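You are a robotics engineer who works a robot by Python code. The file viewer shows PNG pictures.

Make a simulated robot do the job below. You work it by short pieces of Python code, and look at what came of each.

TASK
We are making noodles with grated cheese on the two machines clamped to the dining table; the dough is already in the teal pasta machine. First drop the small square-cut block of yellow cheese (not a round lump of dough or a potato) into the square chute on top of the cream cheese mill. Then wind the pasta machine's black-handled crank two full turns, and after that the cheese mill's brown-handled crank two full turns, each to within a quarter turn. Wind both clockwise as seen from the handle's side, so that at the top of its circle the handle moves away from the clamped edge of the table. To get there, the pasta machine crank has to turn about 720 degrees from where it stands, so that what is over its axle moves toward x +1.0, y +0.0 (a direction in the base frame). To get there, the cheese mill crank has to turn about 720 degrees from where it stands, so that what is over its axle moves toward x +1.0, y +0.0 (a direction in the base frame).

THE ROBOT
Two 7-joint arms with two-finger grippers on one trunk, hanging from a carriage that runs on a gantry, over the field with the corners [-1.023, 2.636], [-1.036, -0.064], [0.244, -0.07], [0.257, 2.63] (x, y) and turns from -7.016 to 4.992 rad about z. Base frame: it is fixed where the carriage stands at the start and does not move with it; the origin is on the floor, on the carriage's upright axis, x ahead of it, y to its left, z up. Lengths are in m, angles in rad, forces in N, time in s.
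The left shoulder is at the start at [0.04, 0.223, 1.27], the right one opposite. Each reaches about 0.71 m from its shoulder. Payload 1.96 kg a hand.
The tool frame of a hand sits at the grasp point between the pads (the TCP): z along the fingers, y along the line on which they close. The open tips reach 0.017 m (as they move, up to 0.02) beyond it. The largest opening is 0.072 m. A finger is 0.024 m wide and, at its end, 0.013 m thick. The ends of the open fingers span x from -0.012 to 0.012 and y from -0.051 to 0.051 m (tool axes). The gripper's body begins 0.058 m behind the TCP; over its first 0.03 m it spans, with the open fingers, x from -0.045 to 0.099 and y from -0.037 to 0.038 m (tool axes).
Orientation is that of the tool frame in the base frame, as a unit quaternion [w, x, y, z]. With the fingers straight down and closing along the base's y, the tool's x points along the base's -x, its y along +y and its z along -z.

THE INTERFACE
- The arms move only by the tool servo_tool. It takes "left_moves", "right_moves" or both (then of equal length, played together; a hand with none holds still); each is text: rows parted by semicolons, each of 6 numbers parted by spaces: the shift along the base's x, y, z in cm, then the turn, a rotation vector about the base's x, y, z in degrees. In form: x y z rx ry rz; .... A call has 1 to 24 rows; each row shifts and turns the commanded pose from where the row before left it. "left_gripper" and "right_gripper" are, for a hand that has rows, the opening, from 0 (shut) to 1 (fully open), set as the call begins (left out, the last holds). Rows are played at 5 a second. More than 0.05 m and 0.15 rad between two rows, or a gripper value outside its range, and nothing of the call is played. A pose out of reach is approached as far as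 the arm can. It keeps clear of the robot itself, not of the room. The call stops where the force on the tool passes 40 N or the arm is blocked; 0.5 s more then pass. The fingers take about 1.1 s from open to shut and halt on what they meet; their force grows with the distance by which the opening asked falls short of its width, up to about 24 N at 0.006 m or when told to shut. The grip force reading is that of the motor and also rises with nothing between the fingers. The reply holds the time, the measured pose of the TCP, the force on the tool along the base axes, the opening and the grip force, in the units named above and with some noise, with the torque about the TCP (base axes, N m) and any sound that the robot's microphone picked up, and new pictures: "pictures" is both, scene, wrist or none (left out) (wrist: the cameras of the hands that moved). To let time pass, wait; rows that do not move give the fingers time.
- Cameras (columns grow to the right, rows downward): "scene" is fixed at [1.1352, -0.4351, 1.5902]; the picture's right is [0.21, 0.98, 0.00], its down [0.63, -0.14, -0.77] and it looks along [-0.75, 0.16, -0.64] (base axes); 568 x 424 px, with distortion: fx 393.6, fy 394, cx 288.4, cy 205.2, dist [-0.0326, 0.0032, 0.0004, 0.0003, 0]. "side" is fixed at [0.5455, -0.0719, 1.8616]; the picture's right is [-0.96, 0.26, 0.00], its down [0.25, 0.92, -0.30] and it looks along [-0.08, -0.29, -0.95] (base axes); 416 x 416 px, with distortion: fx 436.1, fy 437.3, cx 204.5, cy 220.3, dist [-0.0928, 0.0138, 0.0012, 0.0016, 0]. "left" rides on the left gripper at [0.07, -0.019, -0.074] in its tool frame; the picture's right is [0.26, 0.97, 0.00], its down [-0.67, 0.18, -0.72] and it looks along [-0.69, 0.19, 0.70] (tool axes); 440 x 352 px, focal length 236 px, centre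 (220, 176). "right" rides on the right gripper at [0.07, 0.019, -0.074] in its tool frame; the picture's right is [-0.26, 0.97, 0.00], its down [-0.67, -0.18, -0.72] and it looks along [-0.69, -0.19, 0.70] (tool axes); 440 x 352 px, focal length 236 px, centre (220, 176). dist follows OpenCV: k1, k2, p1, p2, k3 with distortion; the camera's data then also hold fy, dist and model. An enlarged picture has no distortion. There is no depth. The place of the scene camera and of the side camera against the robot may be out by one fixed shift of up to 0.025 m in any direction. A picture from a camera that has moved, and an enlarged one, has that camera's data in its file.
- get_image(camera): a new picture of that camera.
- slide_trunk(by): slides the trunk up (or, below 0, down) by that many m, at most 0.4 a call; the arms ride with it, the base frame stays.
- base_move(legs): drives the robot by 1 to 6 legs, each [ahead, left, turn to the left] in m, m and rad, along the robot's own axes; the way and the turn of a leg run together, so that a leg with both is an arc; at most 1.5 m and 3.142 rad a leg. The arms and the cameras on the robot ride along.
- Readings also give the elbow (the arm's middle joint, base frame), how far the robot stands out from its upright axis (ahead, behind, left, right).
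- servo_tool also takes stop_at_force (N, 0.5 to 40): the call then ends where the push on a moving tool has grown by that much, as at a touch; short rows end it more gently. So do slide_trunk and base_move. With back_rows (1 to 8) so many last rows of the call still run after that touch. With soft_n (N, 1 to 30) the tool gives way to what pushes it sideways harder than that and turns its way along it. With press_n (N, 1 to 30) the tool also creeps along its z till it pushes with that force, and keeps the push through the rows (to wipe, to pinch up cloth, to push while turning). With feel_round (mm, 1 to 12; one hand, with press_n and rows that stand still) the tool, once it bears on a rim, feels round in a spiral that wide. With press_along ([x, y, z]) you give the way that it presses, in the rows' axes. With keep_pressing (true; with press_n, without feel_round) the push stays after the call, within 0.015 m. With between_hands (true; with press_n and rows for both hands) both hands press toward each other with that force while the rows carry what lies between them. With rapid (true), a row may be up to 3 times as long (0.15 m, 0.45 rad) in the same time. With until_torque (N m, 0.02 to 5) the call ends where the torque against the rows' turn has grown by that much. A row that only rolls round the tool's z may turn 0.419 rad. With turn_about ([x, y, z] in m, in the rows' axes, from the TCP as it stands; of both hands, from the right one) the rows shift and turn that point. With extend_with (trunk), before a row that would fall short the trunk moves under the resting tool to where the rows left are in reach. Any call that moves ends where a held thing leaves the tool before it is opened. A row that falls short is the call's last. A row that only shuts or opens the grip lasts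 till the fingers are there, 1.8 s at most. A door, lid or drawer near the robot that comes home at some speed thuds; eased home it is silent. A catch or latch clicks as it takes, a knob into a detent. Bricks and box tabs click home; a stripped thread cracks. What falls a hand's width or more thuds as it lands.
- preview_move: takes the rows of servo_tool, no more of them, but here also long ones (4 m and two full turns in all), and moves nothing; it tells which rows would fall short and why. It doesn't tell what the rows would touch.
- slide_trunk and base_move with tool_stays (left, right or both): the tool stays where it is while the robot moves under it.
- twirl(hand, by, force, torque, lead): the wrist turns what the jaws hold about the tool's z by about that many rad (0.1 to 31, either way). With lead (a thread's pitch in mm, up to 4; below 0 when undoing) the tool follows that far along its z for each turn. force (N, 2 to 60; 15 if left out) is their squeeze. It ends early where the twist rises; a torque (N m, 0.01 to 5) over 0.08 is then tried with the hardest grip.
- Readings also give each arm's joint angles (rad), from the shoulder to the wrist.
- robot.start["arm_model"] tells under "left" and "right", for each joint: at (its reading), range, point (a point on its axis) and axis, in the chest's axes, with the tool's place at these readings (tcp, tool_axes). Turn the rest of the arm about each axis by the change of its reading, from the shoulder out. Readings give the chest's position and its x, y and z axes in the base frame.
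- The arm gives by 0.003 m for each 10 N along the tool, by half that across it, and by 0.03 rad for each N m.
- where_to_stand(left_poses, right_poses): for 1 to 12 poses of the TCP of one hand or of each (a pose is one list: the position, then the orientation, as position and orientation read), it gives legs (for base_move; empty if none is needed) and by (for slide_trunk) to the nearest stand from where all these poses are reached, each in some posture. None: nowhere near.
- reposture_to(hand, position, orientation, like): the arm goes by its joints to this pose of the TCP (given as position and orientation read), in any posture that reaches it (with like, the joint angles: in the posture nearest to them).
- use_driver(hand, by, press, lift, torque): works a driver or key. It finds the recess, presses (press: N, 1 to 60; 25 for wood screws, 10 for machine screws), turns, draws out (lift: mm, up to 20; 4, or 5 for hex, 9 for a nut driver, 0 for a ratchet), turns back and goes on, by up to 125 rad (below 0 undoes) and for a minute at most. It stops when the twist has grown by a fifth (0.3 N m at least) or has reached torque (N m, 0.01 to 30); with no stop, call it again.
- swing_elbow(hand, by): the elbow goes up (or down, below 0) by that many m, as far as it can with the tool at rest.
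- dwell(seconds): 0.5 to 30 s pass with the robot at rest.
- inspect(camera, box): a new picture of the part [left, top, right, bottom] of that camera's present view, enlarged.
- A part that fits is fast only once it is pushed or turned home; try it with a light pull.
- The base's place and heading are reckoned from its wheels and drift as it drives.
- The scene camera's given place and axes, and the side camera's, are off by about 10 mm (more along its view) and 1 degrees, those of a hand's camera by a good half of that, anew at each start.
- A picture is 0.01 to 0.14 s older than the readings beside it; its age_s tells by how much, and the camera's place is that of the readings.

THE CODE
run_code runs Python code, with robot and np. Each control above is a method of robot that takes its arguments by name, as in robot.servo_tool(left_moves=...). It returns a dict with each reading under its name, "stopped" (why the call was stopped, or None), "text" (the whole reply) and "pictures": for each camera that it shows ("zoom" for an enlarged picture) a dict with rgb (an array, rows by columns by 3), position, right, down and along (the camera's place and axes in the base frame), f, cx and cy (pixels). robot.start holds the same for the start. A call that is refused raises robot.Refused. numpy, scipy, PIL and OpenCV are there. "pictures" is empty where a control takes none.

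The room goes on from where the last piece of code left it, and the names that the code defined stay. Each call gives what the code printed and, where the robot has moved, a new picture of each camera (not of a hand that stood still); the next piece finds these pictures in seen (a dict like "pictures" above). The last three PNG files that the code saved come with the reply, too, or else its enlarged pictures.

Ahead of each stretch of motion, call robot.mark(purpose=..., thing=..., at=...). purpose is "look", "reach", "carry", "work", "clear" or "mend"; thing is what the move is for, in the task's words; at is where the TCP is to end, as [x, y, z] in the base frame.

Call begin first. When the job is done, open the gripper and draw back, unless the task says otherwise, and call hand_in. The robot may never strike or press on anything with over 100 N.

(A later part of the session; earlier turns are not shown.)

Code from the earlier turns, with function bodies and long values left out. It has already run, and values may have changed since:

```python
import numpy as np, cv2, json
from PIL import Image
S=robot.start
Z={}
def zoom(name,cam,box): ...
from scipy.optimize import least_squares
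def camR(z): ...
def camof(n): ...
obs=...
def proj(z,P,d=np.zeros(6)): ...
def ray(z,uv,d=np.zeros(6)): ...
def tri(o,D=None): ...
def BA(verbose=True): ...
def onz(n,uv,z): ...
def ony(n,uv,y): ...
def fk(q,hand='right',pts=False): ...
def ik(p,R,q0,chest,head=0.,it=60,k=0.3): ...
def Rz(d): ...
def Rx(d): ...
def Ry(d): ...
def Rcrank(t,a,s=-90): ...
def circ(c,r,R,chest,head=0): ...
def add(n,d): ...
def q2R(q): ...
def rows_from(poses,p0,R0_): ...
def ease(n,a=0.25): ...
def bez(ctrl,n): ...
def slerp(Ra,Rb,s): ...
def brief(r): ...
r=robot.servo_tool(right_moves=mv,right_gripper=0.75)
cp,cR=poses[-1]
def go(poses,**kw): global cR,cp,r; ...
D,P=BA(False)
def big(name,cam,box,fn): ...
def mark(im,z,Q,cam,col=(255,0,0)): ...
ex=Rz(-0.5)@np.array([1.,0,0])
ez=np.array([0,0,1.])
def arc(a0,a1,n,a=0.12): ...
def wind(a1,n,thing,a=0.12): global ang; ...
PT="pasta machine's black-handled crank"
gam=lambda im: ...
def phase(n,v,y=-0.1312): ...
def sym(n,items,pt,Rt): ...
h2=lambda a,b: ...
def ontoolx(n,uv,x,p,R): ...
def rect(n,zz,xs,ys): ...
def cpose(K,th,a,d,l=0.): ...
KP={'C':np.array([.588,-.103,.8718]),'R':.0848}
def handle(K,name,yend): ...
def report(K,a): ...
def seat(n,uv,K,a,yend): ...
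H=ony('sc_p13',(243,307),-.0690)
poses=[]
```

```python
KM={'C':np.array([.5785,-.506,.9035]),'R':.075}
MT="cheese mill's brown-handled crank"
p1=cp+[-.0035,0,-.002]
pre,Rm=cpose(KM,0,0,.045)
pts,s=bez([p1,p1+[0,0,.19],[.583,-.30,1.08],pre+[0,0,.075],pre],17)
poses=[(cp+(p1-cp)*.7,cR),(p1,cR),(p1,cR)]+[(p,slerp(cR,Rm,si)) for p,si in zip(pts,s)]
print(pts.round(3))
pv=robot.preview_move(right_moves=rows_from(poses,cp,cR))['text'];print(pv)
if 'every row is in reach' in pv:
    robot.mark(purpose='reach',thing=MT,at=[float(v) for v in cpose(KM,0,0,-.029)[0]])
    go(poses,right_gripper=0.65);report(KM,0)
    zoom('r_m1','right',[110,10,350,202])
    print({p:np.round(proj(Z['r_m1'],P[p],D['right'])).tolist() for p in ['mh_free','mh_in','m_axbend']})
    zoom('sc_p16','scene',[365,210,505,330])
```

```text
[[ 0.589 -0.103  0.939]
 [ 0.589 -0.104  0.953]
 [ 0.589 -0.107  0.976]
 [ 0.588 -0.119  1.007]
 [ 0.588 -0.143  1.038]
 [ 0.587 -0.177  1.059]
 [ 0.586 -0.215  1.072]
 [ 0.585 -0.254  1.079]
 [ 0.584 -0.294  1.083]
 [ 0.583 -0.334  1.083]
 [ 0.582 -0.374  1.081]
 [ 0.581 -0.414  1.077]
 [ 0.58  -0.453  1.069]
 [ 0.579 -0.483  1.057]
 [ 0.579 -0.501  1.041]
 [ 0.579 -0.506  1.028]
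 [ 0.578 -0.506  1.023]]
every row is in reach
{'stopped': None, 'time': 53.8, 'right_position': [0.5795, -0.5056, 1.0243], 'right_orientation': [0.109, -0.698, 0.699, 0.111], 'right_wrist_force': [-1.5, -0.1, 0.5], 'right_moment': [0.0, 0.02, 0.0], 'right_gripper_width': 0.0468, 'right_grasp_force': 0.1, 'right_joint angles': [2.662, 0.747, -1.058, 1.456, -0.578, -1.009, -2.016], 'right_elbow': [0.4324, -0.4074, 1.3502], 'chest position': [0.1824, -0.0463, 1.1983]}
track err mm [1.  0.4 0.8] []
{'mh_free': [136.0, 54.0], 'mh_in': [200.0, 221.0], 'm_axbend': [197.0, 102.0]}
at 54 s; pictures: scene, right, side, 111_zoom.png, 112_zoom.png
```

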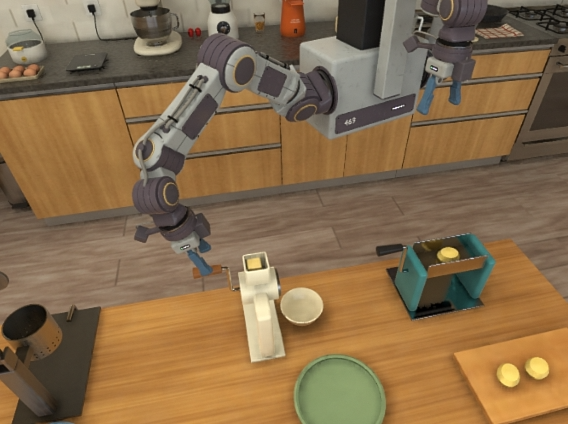

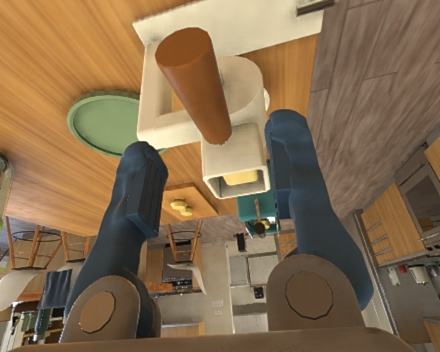

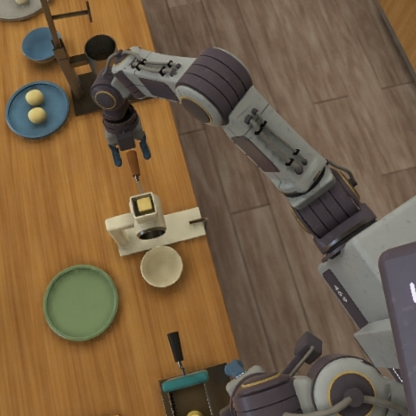

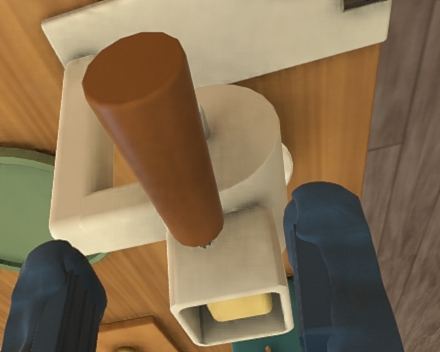

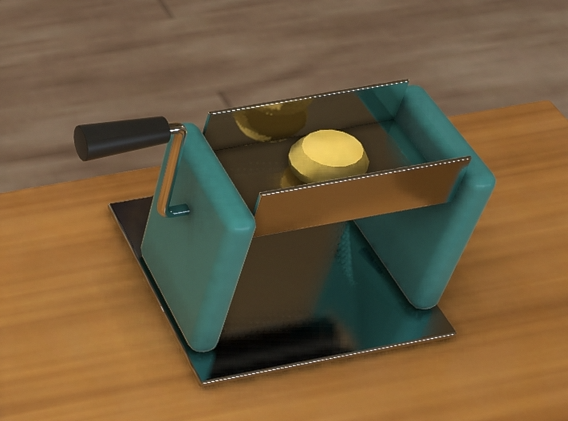

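```python
for k,uv in (('mh_free',(134,69)),('mh_in',(196,227))):
    o=dict(obs[k]);o['r_m1']=uv
    s=least_squares(lambda x:np.concatenate([proj(Z[n],x,D[camof(n)])-np.array(u) for n,u in o.items()]),P[k]);print(k,s.x.round(4),s.fun.round(1))
KM={'C':np.array([.5797,-.5055,.9045]),'R':.075}
g,Rm=cpose(KM,0,0,-.031)
pts,s=bez([cp,g],6)
robot.mark(purpose='reach',thing=MT,at=[float(v) for v in g])
go([(p,Rm) for p in pts])
if not r['stopped']:
    go([(cp,cR)],right_gripper=0.0);print(r.get('right_mean force'));report(KM,0)
zoom('r_m2','right',[100,176,320,352])
zoom('sc_m2','scene',[150,215,290,320])
```

```text
mh_free [ 0.5784 -0.5337  0.9814] [ 0.2 -1.2  0.3  0.5  3.6  4.1  0.9 -1.9]
mh_in [ 0.5801 -0.4755  0.9806] [ 1.   0.2 -0.8  1.2  0.1  3.5  1.8 -1.9]
{'stopped': None, 'time': 55.5, 'right_position': [0.5804, -0.5045, 0.9504], 'right_orientation': [0.109, -0.698, 0.699, 0.111], 'right_wrist_force': [-0.9, 0.0, 0.7], 'right_moment': [-0.01, 0.01, 0.0], 'right_gripper_width': 0.0468, 'right_grasp_force': 0.0, 'right_joint angles': [2.445, 0.878, -0.916, 1.401, -0.55, -0.864, -2.061], 'right_elbow': [0.4532, -0.4179, 1.3042], 'chest position': [0.1824, -0.0463, 1.1983]}
{'stopped': None, 'time': 56.6, 'right_position': [0.5805, -0.5046, 0.9502], 'right_orientation': [0.109, -0.698, 0.699, 0.111], 'right_wrist_force': [0.4, -0.1, 0.1], 'right_moment': [0.01, -0.01, 0.0], 'right_gripper_width': 0.0, 'right_grasp_force': 18.4, 'right_joint angles': [2.443, 0.878, -0.915, 1.401, -0.55, -0.862, -2.061], 'right_elbow': [0.4532, -0.4179, 1.3042], 'chest position': [0.1824, -0.0463, 1.1983]}
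[0.06, 0.16, -0.02]
track err mm [0.8 0.9 1.7] []
at 57 s; pictures: scene, right, side, 116_zoom.png, 117_zoom.png
```

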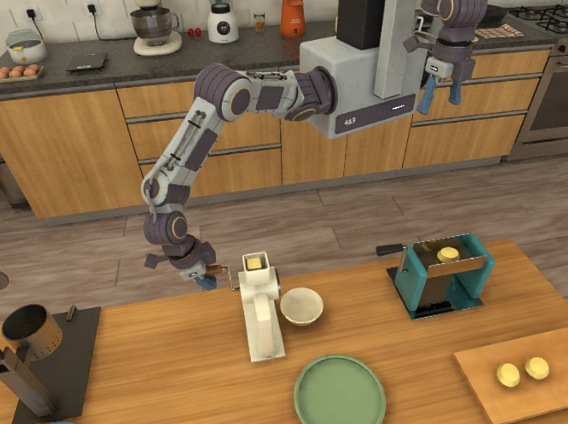

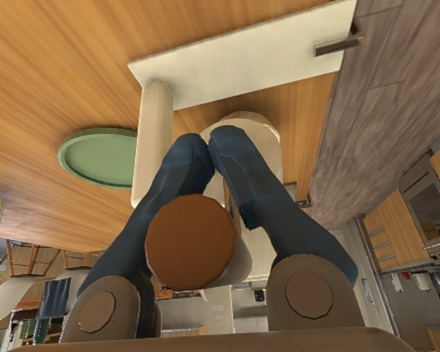

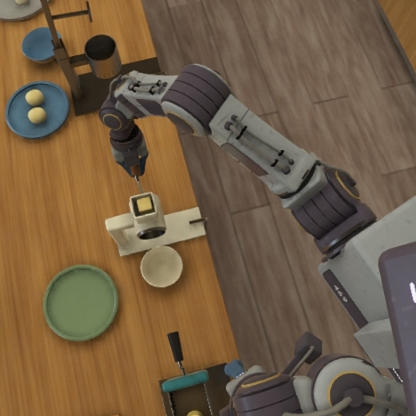

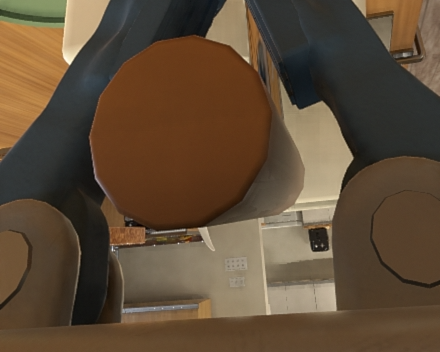

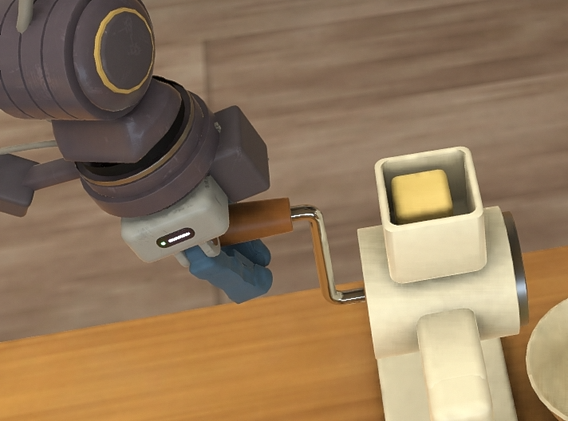

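```python
seat('r_m2',(180,131),KM,0,-.534)
TH=np.arange(0,361,30)
DD=[-.030,-.032,-.037,-.0415,-.0415,-.0405,-.038,-.033,-.028,-.024,-.024,-.027,-.030]
LL=[-.002,-.004,-.004,-.001,.002,.004,.005,.0045,.003,.001,0,-.001,-.002]
def mpose(th):
    k=min(1,th/20)
    return cpose(KM,th+1.5*k,0,np.interp(th%360,TH,DD),k*np.interp(th%360,TH,LL))
pv=robot.preview_move(right_moves=rows_from([mpose(t) for t in 360*ease(24,.1)],cp,cR))['text'];print(pv)
def mwind(a0,a1):
    poses=[mpose(a0+(a1-a0)*s) for s in ease(24,.1)]
    robot.mark(purpose='work',thing=MT,at=[float(v) for v in poses[-1][0]])
    go(poses);report(KM,0)
if 'every row is in reach' in pv: mwind(0,240)
zoom('r_m3','right',[100,150,320,326])
zoom('sc_m3','scene',[150,215,290,320])
```

```text
H [ 0.5806 -0.534   0.9807] d -0.0305 l 0.0004 theta 0.9 R 0.0762
every row is in reach
{'stopped': None, 'time': 61.8, 'right_position': [0.5126, -0.503, 0.8407], 'right_orientation': [0.109, -0.697, 0.7, 0.111], 'right_wrist_force': [1.6, 0.9, -3.1], 'right_moment': [-0.01, 0.1, -0.02], 'right_gripper_width': 0.0, 'right_grasp_force': 22.7, 'right_joint angles': [2.1, 1.049, -0.77, 1.45, -0.576, -0.576, -2.218], 'right_elbow': [0.4567, -0.4396, 1.2412], 'chest position': [0.1825, -0.0462, 1.1985]}
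track err mm [ 1.8  1.9 -0. ] []
at 62 s; pictures: scene, right, side, 121_zoom.png, 122_zoom.png
```

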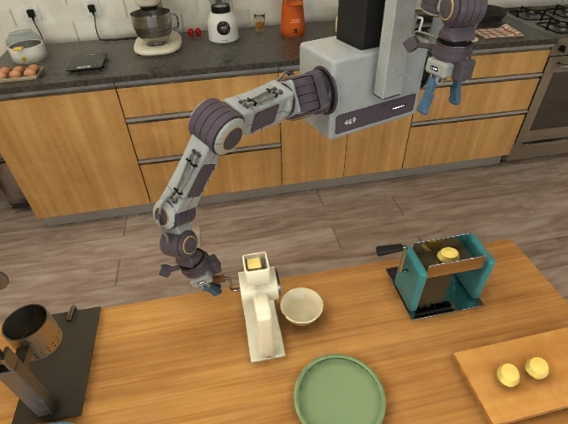

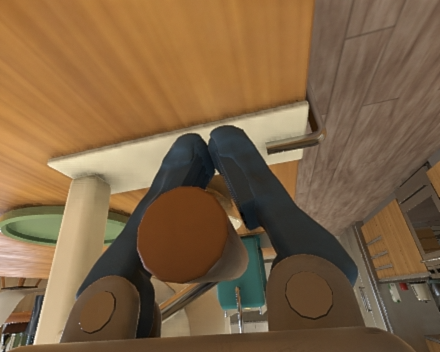

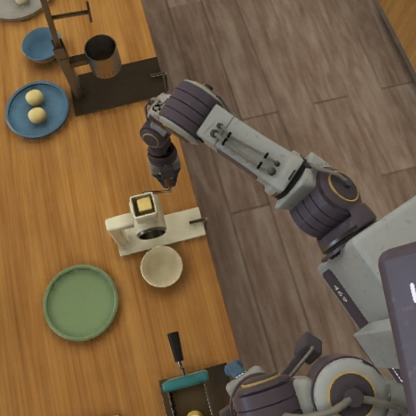

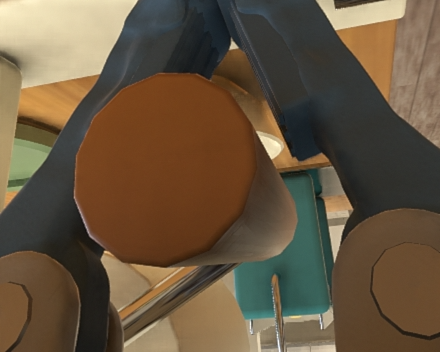

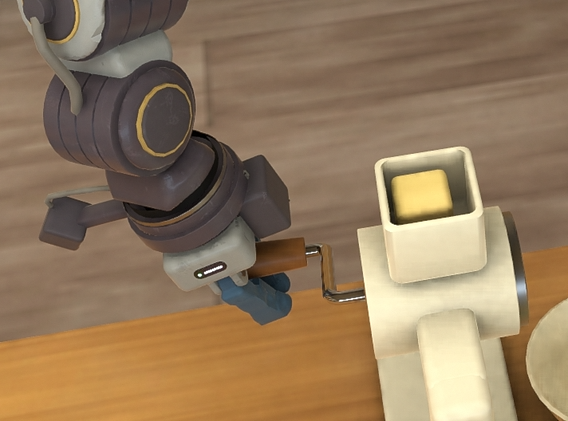

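```python
seat('r_m3',(166,169),KM,0,-.5334)
mwind(240,480)
if not r['stopped']:
    mid=robot.get_image(camera='right')['pictures']['right']['rgb']
    if np.linalg.norm(r['right_wrist_force'])<20: mwind(480,720)
    Image.fromarray(mid).save('mid.png')
z=zoom('r_m4','right',[100,176,320,352]);Image.fromarray(z['rgb']).save('a.png')
z=zoom('sc_m4','scene',[150,215,290,320]);Image.fromarray(z['rgb']).save('b.png')
```

```text
H [ 0.5164 -0.5334  0.8713] d -0.0306 l 0.0041 theta 242.2 R 0.0713
{'stopped': None, 'time': 67.0, 'right_position': [0.6434, -0.5062, 0.8267], 'right_orientation': [0.109, -0.697, 0.7, 0.11], 'right_wrist_force': [2.0, -0.5, 3.1], 'right_moment': [0.0, 0.12, 0.05], 'right_gripper_width': 0.0, 'right_grasp_force': 23.1, 'right_joint angles': [1.388, 1.07, 0.157, 0.648, -0.435, -1.018, -1.993], 'right_elbow': [0.4706, -0.4263, 1.1502], 'chest position': [0.1829, -0.0466, 1.1985]}
track err mm [ 1.8 -0.2  2.9] []
{'stopped': None, 'time': 72.2, 'right_position': [0.5817, -0.5048, 0.9501], 'right_orientation': [0.109, -0.697, 0.7, 0.112], 'right_wrist_force': [-4.6, -0.8, 0.4], 'right_moment': [0.01, -0.09, 0.02], 'right_gripper_width': 0.0, 'right_grasp_force': 22.7, 'right_joint angles': [2.32, 0.848, -0.962, 1.347, -0.789, -0.82, -1.906], 'right_elbow': [0.4656, -0.4138, 1.2939], 'chest position': [0.1816, -0.0462, 1.2012]}
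track err mm [-2.   0.7  0.6] []
at 72 s; pictures: scene, right, side, mid.png, a.png, b.png
```

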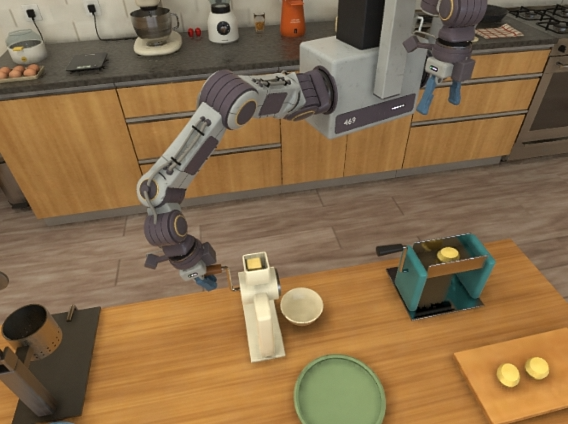

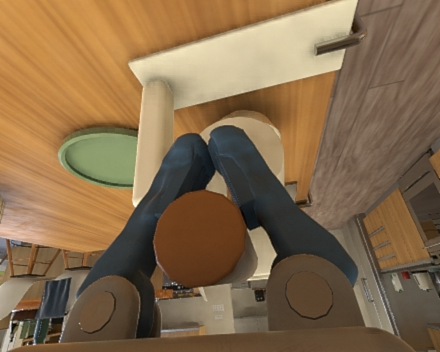

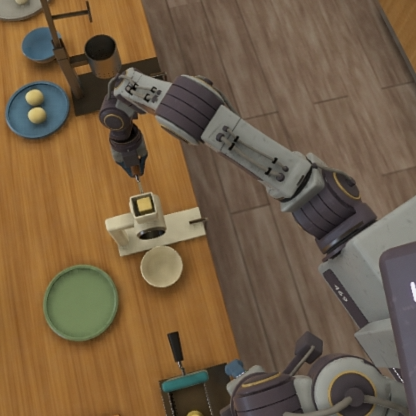

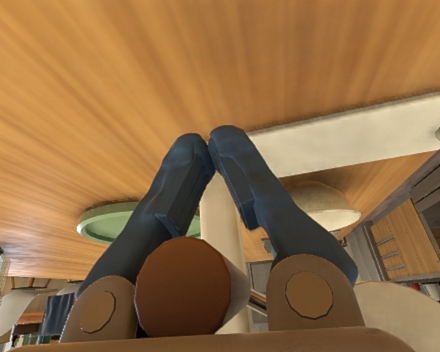

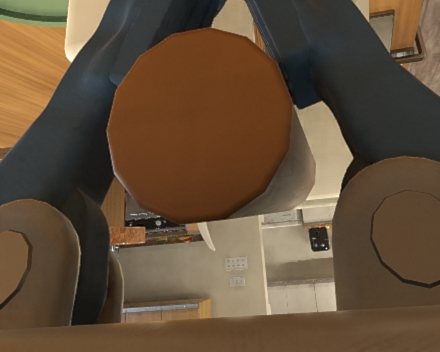

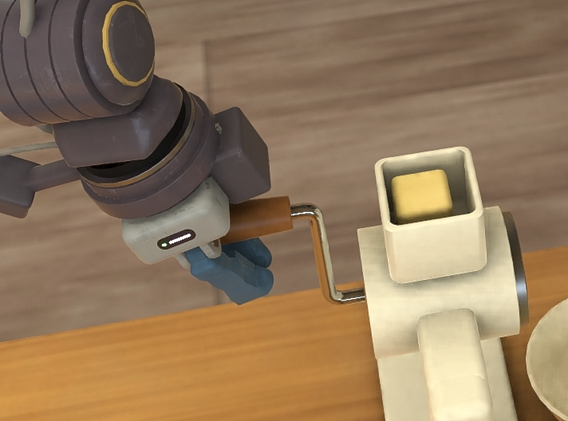

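```python
p1=cp+[-.004,0,0];end=p1+[-.06,0,.18]
pts,s=bez([p1,p1+[0,0,.11],p1+[0,0,.15],end],10)
poses=[(p1,cR)]*4+[(p,cR) for p in pts]
pv=robot.preview_move(right_moves=rows_from(poses,cp,cR))['text'];print(pv)
if 'every row is in reach' in pv:
    robot.mark(purpose='clear',thing=MT,at=[float(v) for v in end])
    go(poses,right_gripper=1.0)
a=zoom('f1','scene',[180,240,340,370]);b=zoom('f2','scene',[365,210,505,330])
Image.fromarray(np.hstack([Z['sc_mill']['rgb'],a['rgb']])).save('a.png')
Image.fromarray(np.hstack([Z['sc_pasta']['rgb'],b['rgb']])).save('b.png')
Image.fromarray(np.hstack([S['pictures']['scene']['rgb'],robot.get_image(camera='scene')['pictures']['scene']['rgb']])).save('c.png')
```

```text
every row is in reach
{'stopped': None, 'time': 75.5, 'right_position': [0.5211, -0.5042, 1.1308], 'right_orientation': [0.112, -0.697, 0.699, 0.11], 'right_wrist_force': [-0.9, -0.1, 0.7], 'right_moment': [-0.03, -0.01, 0.0], 'right_gripper_width': 0.0715, 'right_grasp_force': 0.0, 'right_joint angles': [2.868, 0.503, -1.4, 1.571, -0.941, -1.171, -1.859], 'right_elbow': [0.3909, -0.3702, 1.4061], 'chest position': [0.1824, -0.0463, 1.1999]}
at 76 s; pictures: scene, right, side, a.png, b.png, c.png
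```

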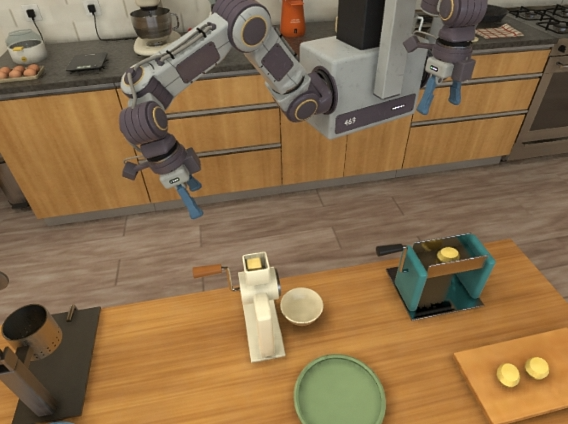

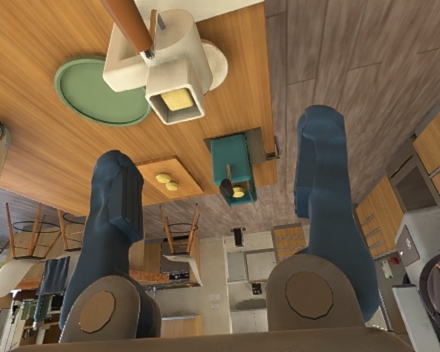

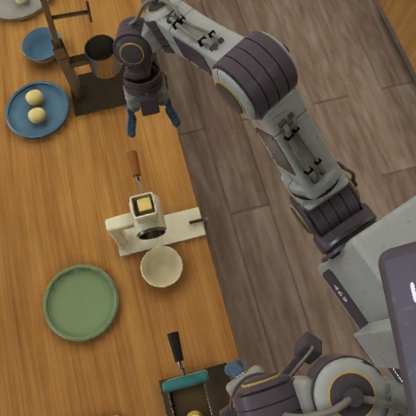

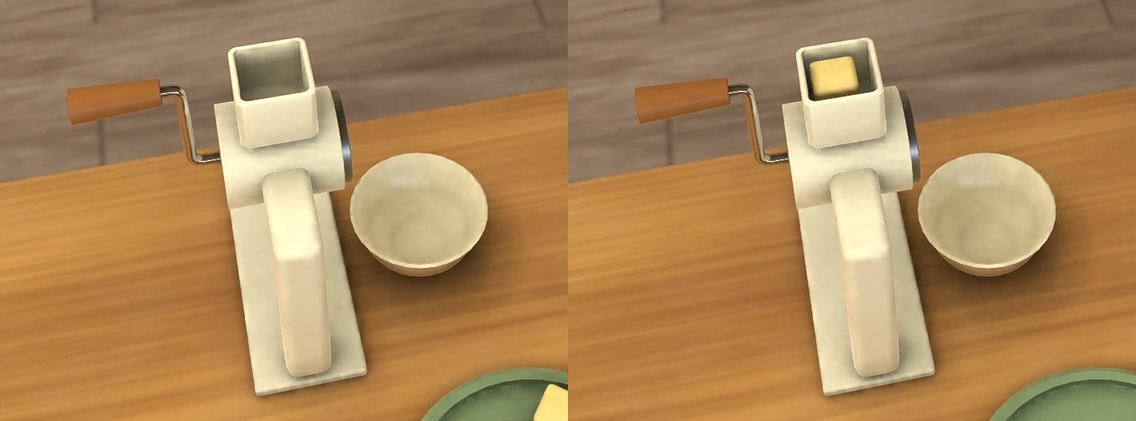

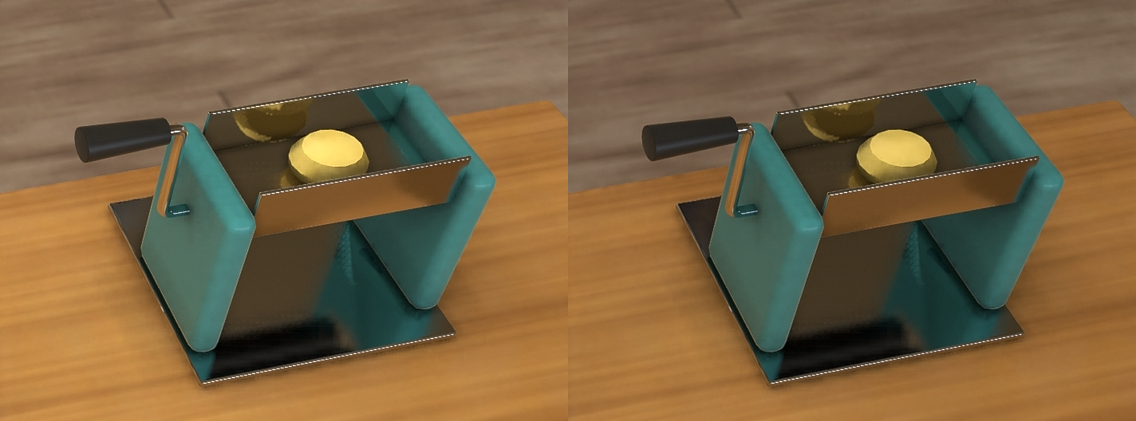

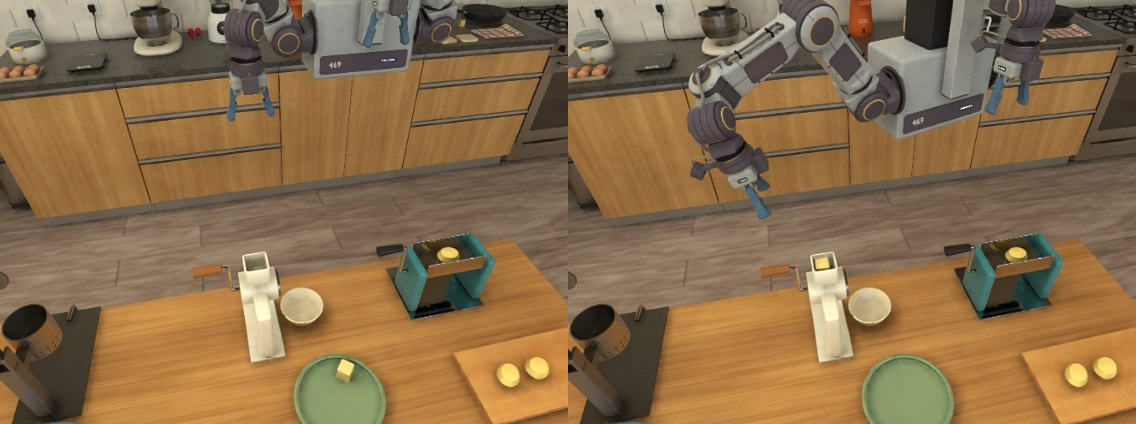

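Request:
hand_in()

```text
Handed in.
```

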